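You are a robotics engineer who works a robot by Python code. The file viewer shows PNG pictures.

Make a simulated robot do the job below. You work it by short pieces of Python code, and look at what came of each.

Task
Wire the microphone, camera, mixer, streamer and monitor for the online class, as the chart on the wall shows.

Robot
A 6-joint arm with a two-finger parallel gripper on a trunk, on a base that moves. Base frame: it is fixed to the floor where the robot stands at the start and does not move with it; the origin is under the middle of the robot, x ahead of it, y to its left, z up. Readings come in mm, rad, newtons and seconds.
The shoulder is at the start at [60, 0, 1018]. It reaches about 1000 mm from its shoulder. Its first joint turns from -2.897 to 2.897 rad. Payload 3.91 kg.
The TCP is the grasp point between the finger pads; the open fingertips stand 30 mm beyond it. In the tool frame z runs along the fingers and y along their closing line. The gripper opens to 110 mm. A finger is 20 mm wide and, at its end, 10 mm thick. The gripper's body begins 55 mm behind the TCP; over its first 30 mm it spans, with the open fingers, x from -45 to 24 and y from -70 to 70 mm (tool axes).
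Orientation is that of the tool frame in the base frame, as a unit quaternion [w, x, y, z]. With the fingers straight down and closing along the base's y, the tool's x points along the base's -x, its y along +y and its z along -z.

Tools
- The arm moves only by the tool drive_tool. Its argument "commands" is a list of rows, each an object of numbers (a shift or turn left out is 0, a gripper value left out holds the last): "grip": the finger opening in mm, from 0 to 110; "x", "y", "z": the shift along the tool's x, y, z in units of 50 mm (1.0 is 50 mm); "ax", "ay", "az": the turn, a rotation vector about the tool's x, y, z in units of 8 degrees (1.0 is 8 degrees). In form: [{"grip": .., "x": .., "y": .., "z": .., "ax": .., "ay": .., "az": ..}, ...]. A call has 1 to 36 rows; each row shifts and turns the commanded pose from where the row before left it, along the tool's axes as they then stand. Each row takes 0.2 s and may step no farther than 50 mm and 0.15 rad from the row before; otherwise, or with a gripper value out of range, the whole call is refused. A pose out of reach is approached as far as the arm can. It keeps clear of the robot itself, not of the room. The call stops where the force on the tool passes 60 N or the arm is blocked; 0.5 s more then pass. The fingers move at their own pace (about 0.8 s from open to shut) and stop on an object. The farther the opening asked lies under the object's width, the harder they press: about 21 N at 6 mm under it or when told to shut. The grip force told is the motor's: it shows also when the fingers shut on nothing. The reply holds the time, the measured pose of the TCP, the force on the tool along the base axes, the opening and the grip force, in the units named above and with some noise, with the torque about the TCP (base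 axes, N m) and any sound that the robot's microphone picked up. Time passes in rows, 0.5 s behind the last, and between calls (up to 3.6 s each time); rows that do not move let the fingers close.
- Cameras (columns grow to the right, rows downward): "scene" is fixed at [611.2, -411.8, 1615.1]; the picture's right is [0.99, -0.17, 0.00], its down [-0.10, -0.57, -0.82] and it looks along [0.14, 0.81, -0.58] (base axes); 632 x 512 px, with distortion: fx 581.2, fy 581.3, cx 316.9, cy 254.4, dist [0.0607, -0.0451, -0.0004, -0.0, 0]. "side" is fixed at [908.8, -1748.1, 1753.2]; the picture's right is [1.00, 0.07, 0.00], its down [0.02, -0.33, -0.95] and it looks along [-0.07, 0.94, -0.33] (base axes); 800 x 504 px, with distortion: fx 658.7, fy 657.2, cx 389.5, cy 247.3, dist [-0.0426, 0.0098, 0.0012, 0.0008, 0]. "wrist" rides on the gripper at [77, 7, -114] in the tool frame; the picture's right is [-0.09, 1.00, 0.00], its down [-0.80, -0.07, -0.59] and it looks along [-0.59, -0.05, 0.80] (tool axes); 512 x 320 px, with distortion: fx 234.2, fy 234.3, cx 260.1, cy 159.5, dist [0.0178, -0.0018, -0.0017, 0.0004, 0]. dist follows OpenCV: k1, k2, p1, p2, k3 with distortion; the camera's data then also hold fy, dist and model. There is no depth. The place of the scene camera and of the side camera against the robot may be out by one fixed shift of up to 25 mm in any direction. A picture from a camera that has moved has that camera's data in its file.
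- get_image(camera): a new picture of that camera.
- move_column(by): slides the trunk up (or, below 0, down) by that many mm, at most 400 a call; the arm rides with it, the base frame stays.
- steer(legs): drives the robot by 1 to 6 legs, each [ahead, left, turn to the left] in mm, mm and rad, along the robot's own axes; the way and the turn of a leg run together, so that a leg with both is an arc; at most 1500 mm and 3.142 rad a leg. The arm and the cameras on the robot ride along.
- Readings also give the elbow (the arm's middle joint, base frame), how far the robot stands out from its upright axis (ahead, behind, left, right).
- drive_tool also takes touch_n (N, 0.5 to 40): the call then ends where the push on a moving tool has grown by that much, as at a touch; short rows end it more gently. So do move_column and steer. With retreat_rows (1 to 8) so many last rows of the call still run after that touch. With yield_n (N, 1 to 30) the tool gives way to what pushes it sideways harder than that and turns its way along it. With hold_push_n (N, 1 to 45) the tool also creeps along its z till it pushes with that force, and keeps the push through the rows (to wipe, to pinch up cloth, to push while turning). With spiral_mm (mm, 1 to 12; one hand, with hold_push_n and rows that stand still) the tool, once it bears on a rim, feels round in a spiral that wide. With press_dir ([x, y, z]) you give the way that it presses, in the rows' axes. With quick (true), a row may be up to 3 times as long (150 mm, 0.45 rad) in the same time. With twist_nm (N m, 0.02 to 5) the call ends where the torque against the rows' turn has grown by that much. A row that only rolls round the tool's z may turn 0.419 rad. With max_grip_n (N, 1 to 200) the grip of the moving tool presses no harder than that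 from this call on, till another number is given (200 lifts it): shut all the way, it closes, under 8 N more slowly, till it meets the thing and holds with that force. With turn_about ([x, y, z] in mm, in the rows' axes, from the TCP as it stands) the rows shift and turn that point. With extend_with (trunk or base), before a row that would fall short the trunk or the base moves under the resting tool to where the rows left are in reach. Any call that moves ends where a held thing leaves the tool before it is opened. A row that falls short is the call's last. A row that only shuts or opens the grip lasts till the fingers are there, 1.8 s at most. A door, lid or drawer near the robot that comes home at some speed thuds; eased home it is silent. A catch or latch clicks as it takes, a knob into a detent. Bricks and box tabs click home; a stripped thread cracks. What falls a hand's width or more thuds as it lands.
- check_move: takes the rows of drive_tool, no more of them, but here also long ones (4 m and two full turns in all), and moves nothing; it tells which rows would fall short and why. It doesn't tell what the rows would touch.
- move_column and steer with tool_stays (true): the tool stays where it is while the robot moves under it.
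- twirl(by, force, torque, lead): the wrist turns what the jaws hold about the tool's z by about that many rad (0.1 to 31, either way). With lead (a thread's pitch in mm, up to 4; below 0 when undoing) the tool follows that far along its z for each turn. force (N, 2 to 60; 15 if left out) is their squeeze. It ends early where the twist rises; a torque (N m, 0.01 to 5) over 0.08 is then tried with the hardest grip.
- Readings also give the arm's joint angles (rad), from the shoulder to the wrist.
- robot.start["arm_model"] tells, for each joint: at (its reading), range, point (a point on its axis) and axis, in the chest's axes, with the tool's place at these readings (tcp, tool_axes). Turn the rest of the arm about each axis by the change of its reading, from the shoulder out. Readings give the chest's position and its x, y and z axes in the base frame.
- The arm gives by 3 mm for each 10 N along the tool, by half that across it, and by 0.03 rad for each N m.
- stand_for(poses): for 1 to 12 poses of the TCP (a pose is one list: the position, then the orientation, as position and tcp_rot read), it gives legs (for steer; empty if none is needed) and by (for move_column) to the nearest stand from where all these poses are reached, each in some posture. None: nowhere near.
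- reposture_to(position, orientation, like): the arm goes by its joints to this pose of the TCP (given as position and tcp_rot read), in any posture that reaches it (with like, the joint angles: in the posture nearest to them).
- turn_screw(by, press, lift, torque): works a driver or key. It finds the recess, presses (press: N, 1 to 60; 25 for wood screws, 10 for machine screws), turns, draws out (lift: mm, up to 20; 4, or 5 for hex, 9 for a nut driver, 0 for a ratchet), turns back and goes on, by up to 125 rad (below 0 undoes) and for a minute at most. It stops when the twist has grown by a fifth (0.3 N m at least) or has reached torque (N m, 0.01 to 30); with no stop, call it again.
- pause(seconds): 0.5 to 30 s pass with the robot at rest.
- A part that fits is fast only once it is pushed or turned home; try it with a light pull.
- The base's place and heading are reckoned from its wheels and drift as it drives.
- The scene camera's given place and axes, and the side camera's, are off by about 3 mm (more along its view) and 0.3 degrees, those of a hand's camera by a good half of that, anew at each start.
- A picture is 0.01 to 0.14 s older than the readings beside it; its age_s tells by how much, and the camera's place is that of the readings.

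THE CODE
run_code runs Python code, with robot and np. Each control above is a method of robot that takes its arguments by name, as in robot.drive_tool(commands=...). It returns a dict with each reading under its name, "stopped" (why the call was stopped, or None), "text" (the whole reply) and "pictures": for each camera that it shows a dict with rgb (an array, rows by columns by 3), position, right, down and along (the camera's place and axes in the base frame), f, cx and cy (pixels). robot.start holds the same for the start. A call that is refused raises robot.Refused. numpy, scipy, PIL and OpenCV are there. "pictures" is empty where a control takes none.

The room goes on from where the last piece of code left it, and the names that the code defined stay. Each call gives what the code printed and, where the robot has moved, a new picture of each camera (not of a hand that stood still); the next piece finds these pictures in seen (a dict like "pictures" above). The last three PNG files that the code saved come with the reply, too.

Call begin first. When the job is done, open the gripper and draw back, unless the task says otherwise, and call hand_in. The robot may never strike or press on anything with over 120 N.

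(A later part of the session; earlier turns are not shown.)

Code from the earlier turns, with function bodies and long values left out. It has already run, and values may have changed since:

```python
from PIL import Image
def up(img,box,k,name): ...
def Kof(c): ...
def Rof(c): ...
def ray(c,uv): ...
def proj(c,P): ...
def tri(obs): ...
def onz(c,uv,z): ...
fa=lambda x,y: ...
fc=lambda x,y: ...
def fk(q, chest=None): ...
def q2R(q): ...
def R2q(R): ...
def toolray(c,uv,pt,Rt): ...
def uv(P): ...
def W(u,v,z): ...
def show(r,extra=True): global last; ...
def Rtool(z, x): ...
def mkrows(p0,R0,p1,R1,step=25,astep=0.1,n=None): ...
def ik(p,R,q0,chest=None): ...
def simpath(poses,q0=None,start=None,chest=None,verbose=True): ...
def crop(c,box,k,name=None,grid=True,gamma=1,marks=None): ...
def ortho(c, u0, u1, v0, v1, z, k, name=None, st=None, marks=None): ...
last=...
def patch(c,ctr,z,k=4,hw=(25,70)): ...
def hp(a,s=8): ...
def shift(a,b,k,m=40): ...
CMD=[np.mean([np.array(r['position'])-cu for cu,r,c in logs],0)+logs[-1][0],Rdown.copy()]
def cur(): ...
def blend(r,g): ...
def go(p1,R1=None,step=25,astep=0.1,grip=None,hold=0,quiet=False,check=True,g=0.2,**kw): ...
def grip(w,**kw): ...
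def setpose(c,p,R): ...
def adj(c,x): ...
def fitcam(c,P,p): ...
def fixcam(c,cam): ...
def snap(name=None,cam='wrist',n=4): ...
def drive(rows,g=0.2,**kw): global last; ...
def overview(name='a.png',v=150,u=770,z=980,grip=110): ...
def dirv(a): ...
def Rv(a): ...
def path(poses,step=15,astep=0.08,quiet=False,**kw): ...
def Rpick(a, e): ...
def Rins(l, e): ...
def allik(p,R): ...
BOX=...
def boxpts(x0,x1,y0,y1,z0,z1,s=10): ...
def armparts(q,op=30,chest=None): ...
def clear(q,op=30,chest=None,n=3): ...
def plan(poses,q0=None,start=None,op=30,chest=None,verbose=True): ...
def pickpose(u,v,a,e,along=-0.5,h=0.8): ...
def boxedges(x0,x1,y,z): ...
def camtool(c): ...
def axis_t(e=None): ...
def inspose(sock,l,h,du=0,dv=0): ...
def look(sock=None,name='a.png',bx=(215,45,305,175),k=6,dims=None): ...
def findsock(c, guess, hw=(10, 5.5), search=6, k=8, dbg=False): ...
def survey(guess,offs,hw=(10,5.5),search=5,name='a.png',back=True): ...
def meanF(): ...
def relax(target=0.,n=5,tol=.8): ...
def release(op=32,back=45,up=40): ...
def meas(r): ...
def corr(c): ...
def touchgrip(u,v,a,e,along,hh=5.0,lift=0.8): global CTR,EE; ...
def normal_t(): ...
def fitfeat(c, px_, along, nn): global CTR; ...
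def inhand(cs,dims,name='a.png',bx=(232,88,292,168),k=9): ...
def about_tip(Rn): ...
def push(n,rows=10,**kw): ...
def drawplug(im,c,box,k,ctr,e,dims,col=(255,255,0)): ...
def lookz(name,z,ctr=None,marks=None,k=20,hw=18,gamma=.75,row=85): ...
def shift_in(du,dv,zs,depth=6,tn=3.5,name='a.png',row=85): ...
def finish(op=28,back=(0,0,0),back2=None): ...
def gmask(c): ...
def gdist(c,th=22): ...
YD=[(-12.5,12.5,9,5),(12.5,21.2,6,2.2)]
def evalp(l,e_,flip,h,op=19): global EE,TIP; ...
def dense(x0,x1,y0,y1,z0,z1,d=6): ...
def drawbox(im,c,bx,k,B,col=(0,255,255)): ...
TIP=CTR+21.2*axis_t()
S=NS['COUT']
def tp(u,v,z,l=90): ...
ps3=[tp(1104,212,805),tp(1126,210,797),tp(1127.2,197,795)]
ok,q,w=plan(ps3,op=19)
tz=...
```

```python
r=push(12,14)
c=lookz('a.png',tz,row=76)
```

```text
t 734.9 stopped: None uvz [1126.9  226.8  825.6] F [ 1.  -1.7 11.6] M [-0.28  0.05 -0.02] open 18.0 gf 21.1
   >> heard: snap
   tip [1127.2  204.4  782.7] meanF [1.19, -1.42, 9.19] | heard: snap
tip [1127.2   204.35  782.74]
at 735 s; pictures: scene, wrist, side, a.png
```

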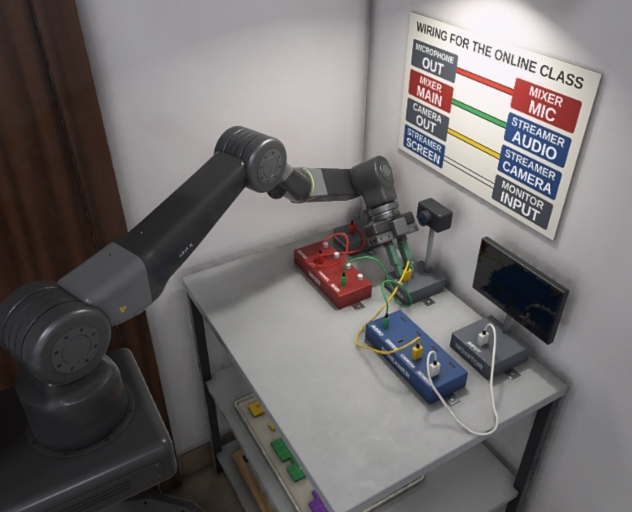

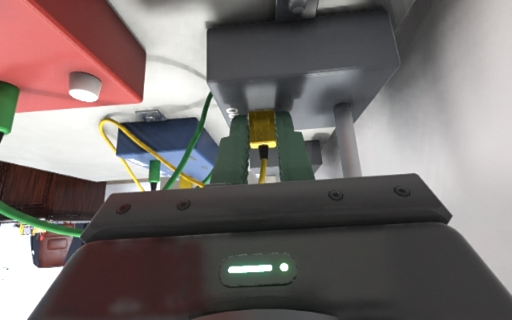

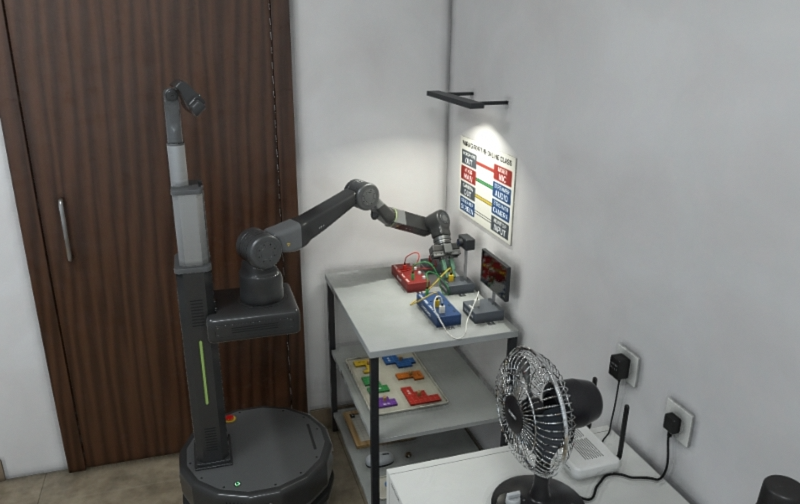

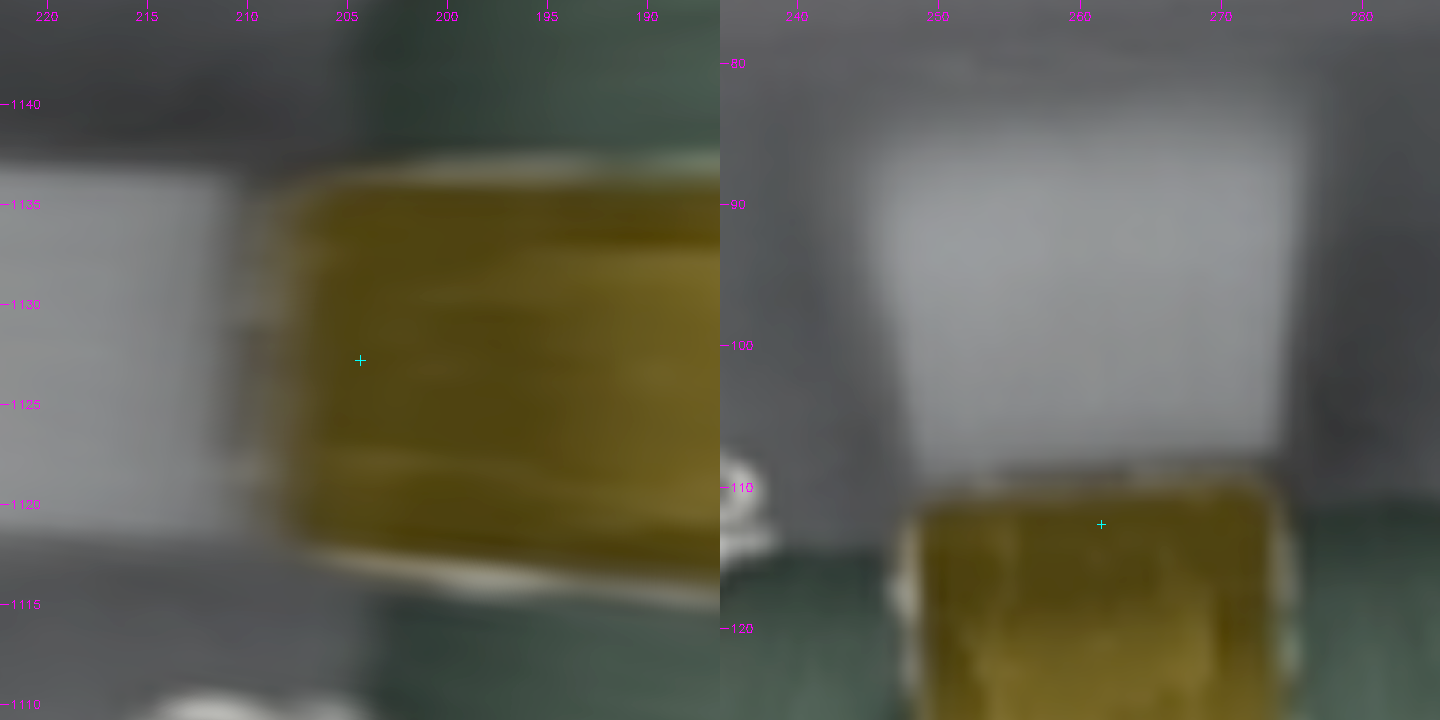

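```python
p,R=cur()
outs=[(-3,10,13),(-12,16,22),(-40,18,40),(-60,10,90),(-110,0,140)]
ps=[(p+W(*d),R) for d in outs]
ok,q,w=plan(ps,op=30);print(ok,w)
if ok and w>=3:
    relax(0);relax(-3,n=4)
    go(cur()[0]-[0,0,2.0],g=0,quiet=True,check=False);print('   F',meanF().round(1))
    relax(0.5,n=2)
    grip(30);CMD[0],CMD[1]=meas(last)
    p,R=cur();ps=[(p+W(*d),R) for d in outs]
    r=path(ps[:3],step=3,touch_n=2.5)
    if not r['stopped']: r=path(ps[3:],step=8,touch_n=3)
    BOX['yplug2']=(1118,1138,198,210,791,830)
    c=snap('rel',n=6)
```

```text
q [-0.38  1.39  0.55 -0.62  1.49  2.09] jump 0.01 marg 0.51 err 0.0 min (8, 'wrist', 'mic') end [(8, 'wrist', 'mic'), (11, 'camera', 'mic')]
  q [-0.39  1.36  0.6  -0.62  1.49  2.11] jump 0.03 marg 0.52 err 0.0 min (11, 'wrist', 'mic') end [(14, 'wrist', 'mic'), (20, 'camera', 'mic')]
  q [-0.41  1.26  0.76 -0.61  1.44  2.16] jump 0.09 marg 0.54 err 0.0 min (17, 'camera', 'rplug1') end [(17, 'camera', 'rplug1'), (31, 'hand', 'camhead')]
  q [-0.41  1.14  0.87 -0.61  1.45  2.15] jump 0.04 marg 0.55 err 0.0 min (28, 'camera', 'rplug1') end [(45, 'hand', 'camhead'), (47, 'hand', 'camlens')]
  q [-0.43  0.97  1.08 -0.61  1.43  2.18] jump 0.08 marg 0.56 err 0.0 min (64, 'hand', 'camhead') end [(72, 'wrist', 'wallleft'), (82, 'forearm', 'wallleft')]
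True 8
   F [ 0.  -1.8 11.5] z 825.6
   F [ 0.5 -1.7  6.6] z 825.6
   F [ 1.7 -0.4  2.7] z 825.7
   F [3.3 0.2 1.7] z 825.8
   F [3.4 0.1 2.1] z 825.8
   F [1.5 1.5 0.5] z 825.8
   F [-1.3  1.  -2.6] z 825.9
   F [-1.9  0.6 -3.4] z 825.9
   F [ 0.1 -0.3 -1.1] z 825.8
   F [-1.5  0.1  2.2]
   F [-1.8 -0.1  2.9] z 825.8
   F [-1.7 -0.1  0.4] z 825.8
t 746.1 stopped: None uvz [1126.7  226.9  825.9] F [0.8 0.4 0.4] M [ 0.01 -0.01  0.  ] open 29.9 gf 0.0
t 751.1 stopped: None uvz [1087.2  243.   865.4] F [-0.   0.2 -0.3] M [ 0.02  0.02 -0.02] open 29.9 gf 0.1
   z [-0.    -0.616 -0.788] x [-0.004  0.788 -0.616] q [-0.41  1.26  0.    0.77 -0.61  1.44  2.15]
t 756.5 stopped: None uvz [1018.3  225.7  964.6] F [ 0.1 -0.6 -0.8] M [-0.01  0.04 -0.03] open 29.9 gf 0.0
   z [-0.    -0.616 -0.788] x [-0.004  0.788 -0.616] q [-0.43  0.96  0.    1.08 -0.6   1.43  2.18]
at 757 s; pictures: scene, wrist, side
```

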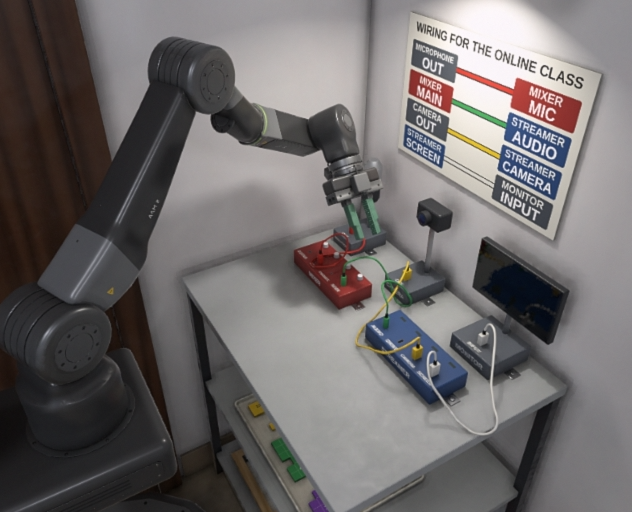

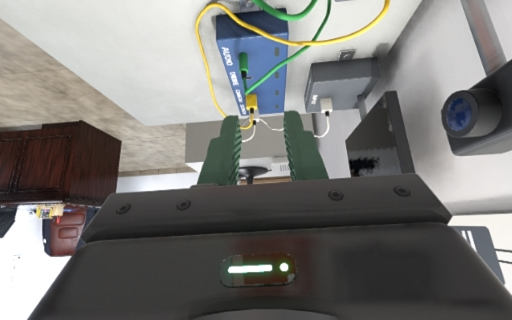

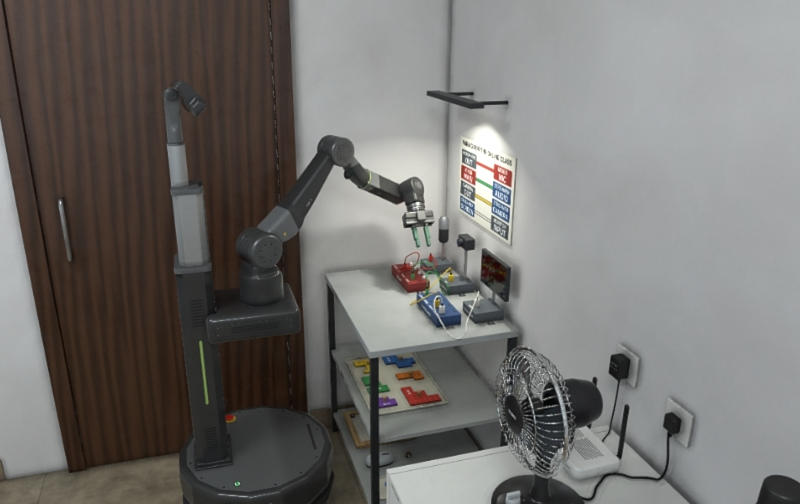

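```python
Rl=Rins(180,22)
ps=[(W(930,230,985),Rv(-45)),(W(925,330,925),Rl)]
ok,q,w=plan(ps,op=110);print(ok,w)
ims=[]
if ok and w>15:
    go(cur()[0]+W(-30,0,15),grip=110,hold=2,quiet=True)
    path(ps,step=20,astep=.1)
    for i,vv in enumerate((330,150,-20)):
        pz=(W(925,vv,925),Rl)
        ok,q,w=plan([pz],op=110,verbose=False)
        if not(ok and w>15): print('skip',vv,w);continue
        go(pz[0],pz[1],step=20,quiet=True,hold=1)
        c=snap('fin%d'%i,n=8)
        im=crop(c,(110,45,410,190),4.5,grid=False,gamma=.85)[::-1,::-1]
        Image.fromarray(np.ascontiguousarray(im)).save('abc'[i]+'.png')
```

```text
q [-0.3   0.65  1.37  0.    1.12  1.08] jump 0.12 marg 0.63 err 0.0 min (71, 'fingers', 'camlens') end [(121, 'fingers', 'rplug1'), (150, 'fingers', 'gplug2')]
  q [-0.54  0.68  1.66 -0.41  0.5   0.87] jump 0.07 marg 0.95 err 0.0 min (71, 'fingers', 'rplug1') end [(71, 'fingers', 'rplug1'), (96, 'wrist', 'wallleft')]
True 71
t 761.9 stopped: None uvz [926.7 328.9 926.1] F [-0.5 -0.5 -0.2] M [-0.   -0.01  0.01] open 109.9 gf 0.0
   z [ 0.377 -0.002 -0.926] x [-0.926 -0.001 -0.377] q [-0.54  0.68  0.    1.66 -0.42  0.5   0.87]
at 768 s; pictures: scene, wrist, side, a.png, b.png, c.png
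```

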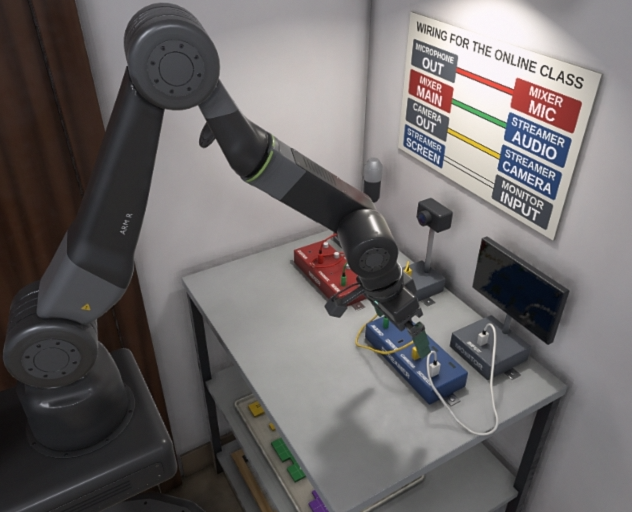

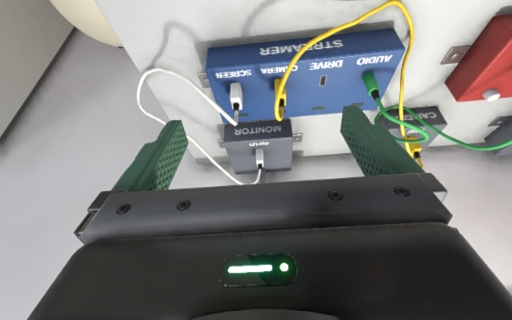

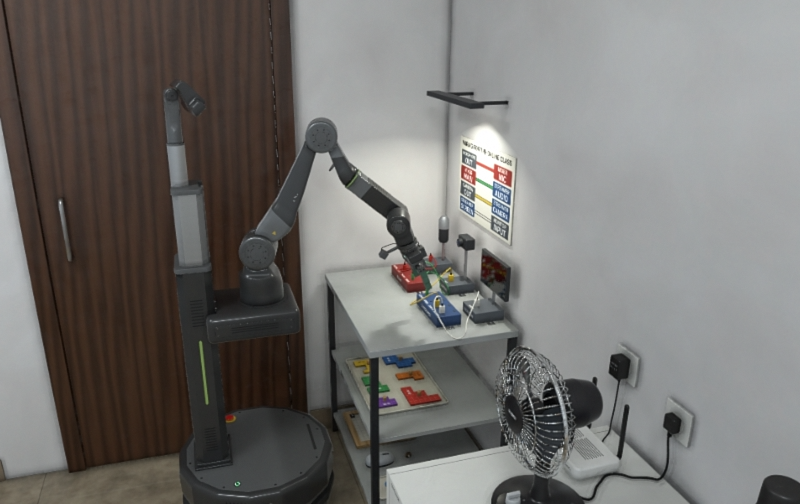

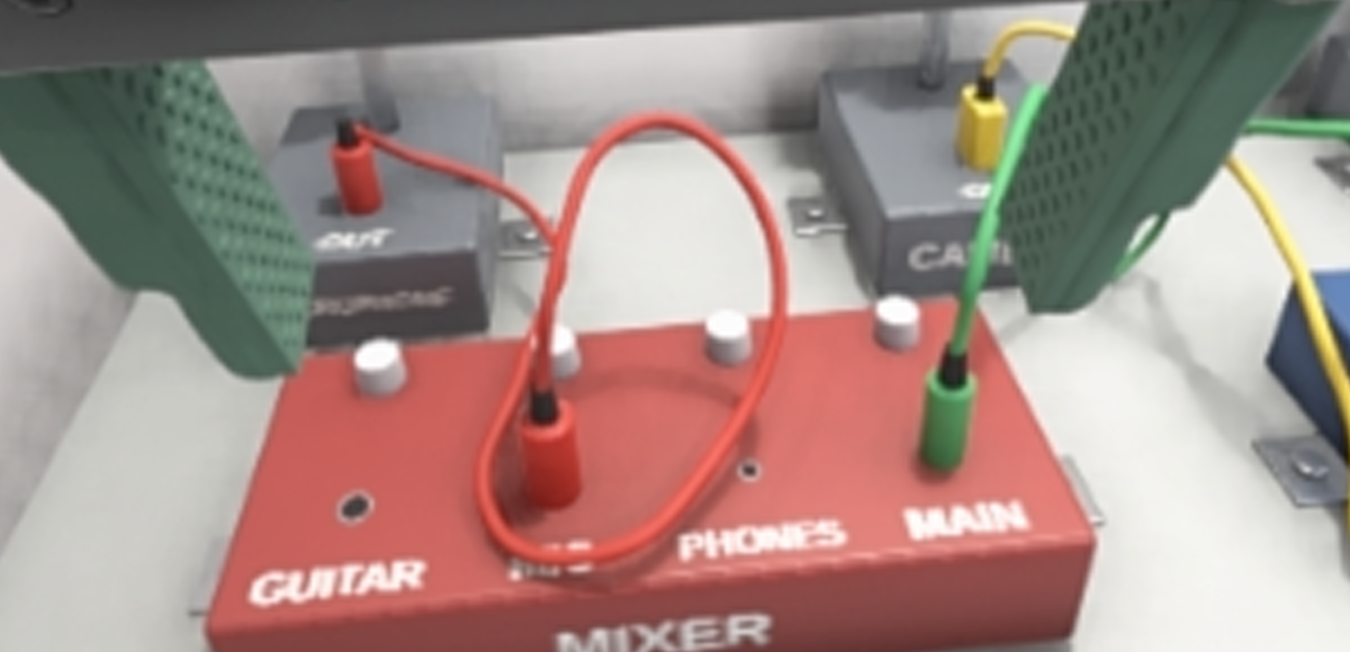

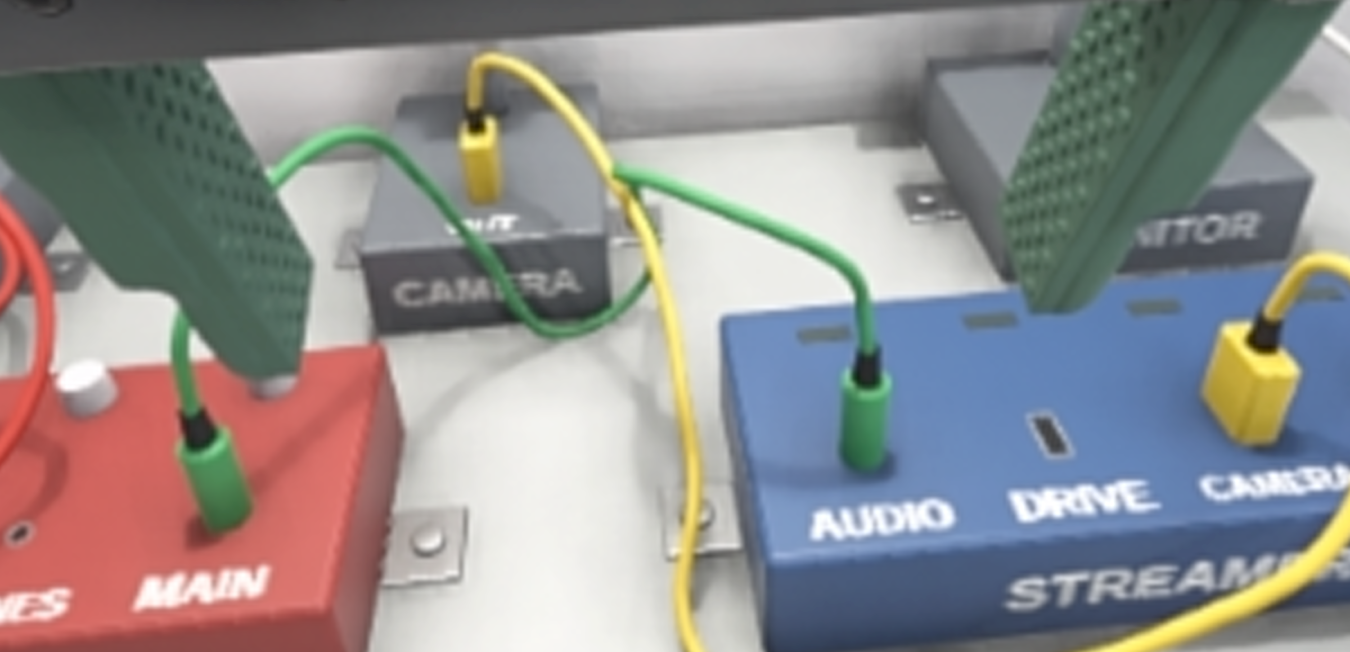

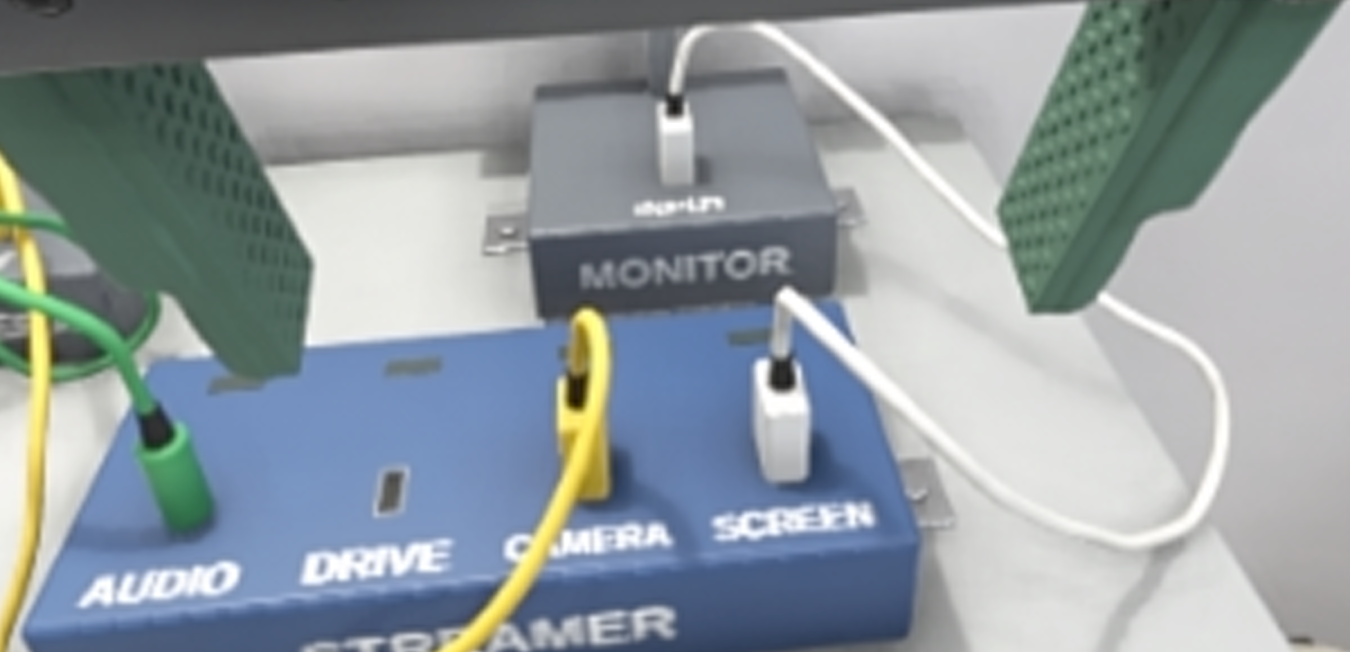

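```python
ps=[(W(860,20,1010),Rl),(W(700,140,1100),Rv(0))]
ok,q,w=plan(ps,op=110);print(ok,w)
if ok and w>15: path(ps,step=25,astep=.1)
r=robot.pause(seconds=5);print(r['text'][-300:])
cs=snap('sc',cam='scene',n=8)
crop(cs,(280,0,620,450),2.8,'a.png',grid=False,gamma=.85);
```

```text
q [ 0.14  0.37  1.76  0.09  0.63 -0.2 ] jump 0.06 marg 0.89 err 0.0 min (85, 'fingers', 'wplug1') end [(170, 'fingers', 'wplug1'), (213, 'fingers', 'gplug1')]
  q [-0.24 -0.01  1.84 -0.    1.3   0.24] jump 0.08 marg 0.70 err 0.0 min (189, 'fingers', 'wplug1') end [(261, 'wrist', 'wallleft'), (275, 'forearm', 'wallleft')]
True 85
t 771.4 stopped: None uvz [ 700.   142.2 1099.1] F [0.2 1.3 0.4] M [-0.03  0.    0.01] open 109.9 gf 0.0
   z [ 0.008 -0.001 -1.   ] x [-1.     0.    -0.008] q [-0.24 -0.01  0.    1.85 -0.    1.3   0.24]
5, -0.002, 1.295, 0.243]
elbow: [292.1, 243.1, 1445.4]
trunk travel left (down, up): [-433.0, 107.0]
robot x, y, heading: [275.9, 254.2, 0.366]
stands out: [393.0, 280.0, 280.0, 280.0]
chest position: [277.5, 254.2, 1017.9]
chest axes: [[0.9343, 0.3564, 0.0], [-0.3564, 0.9343, 0.0], [0.0, 0.0, 1.0]]
at 776 s; pictures: scene, wrist, side, a.png
```

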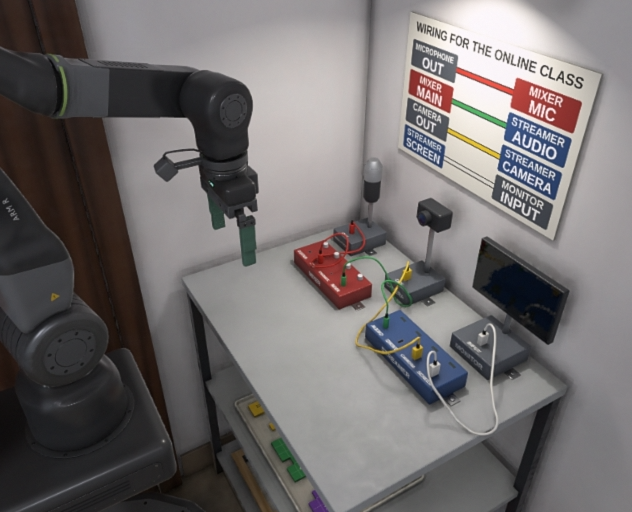

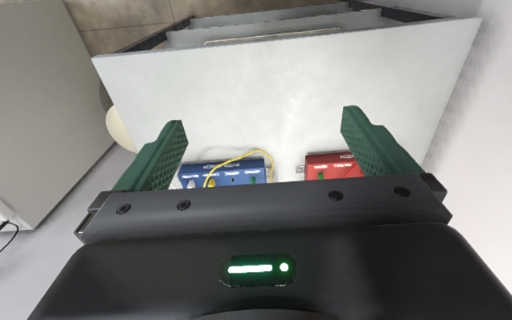

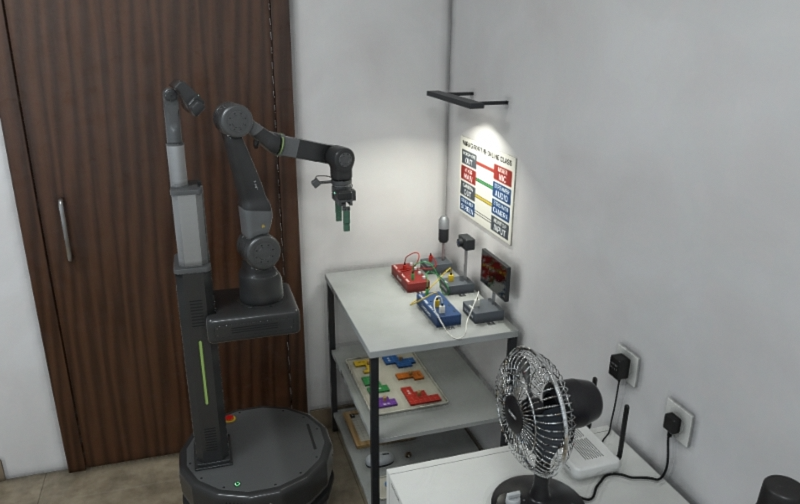

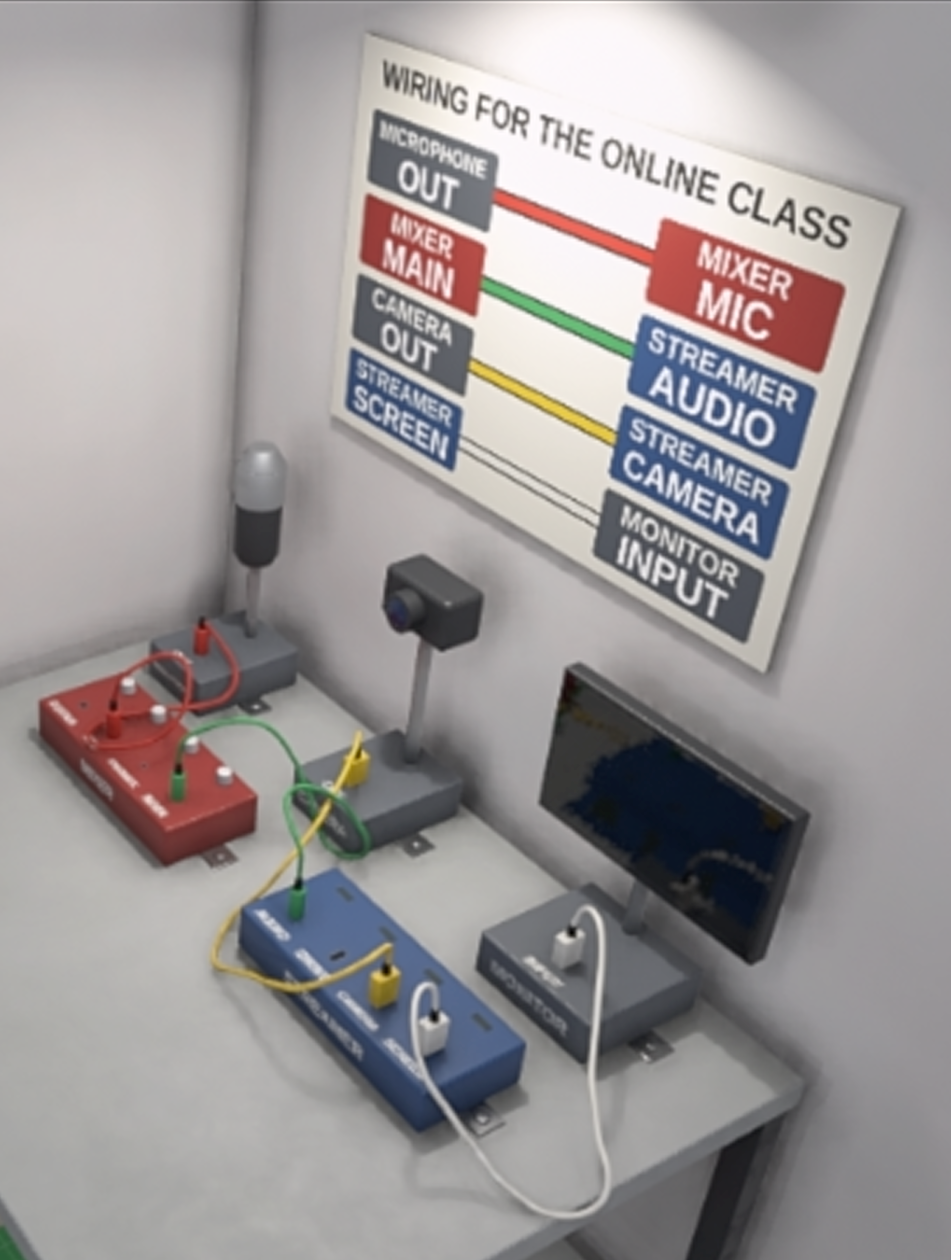

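Request:
hand_in()

```text
Handed in.
```

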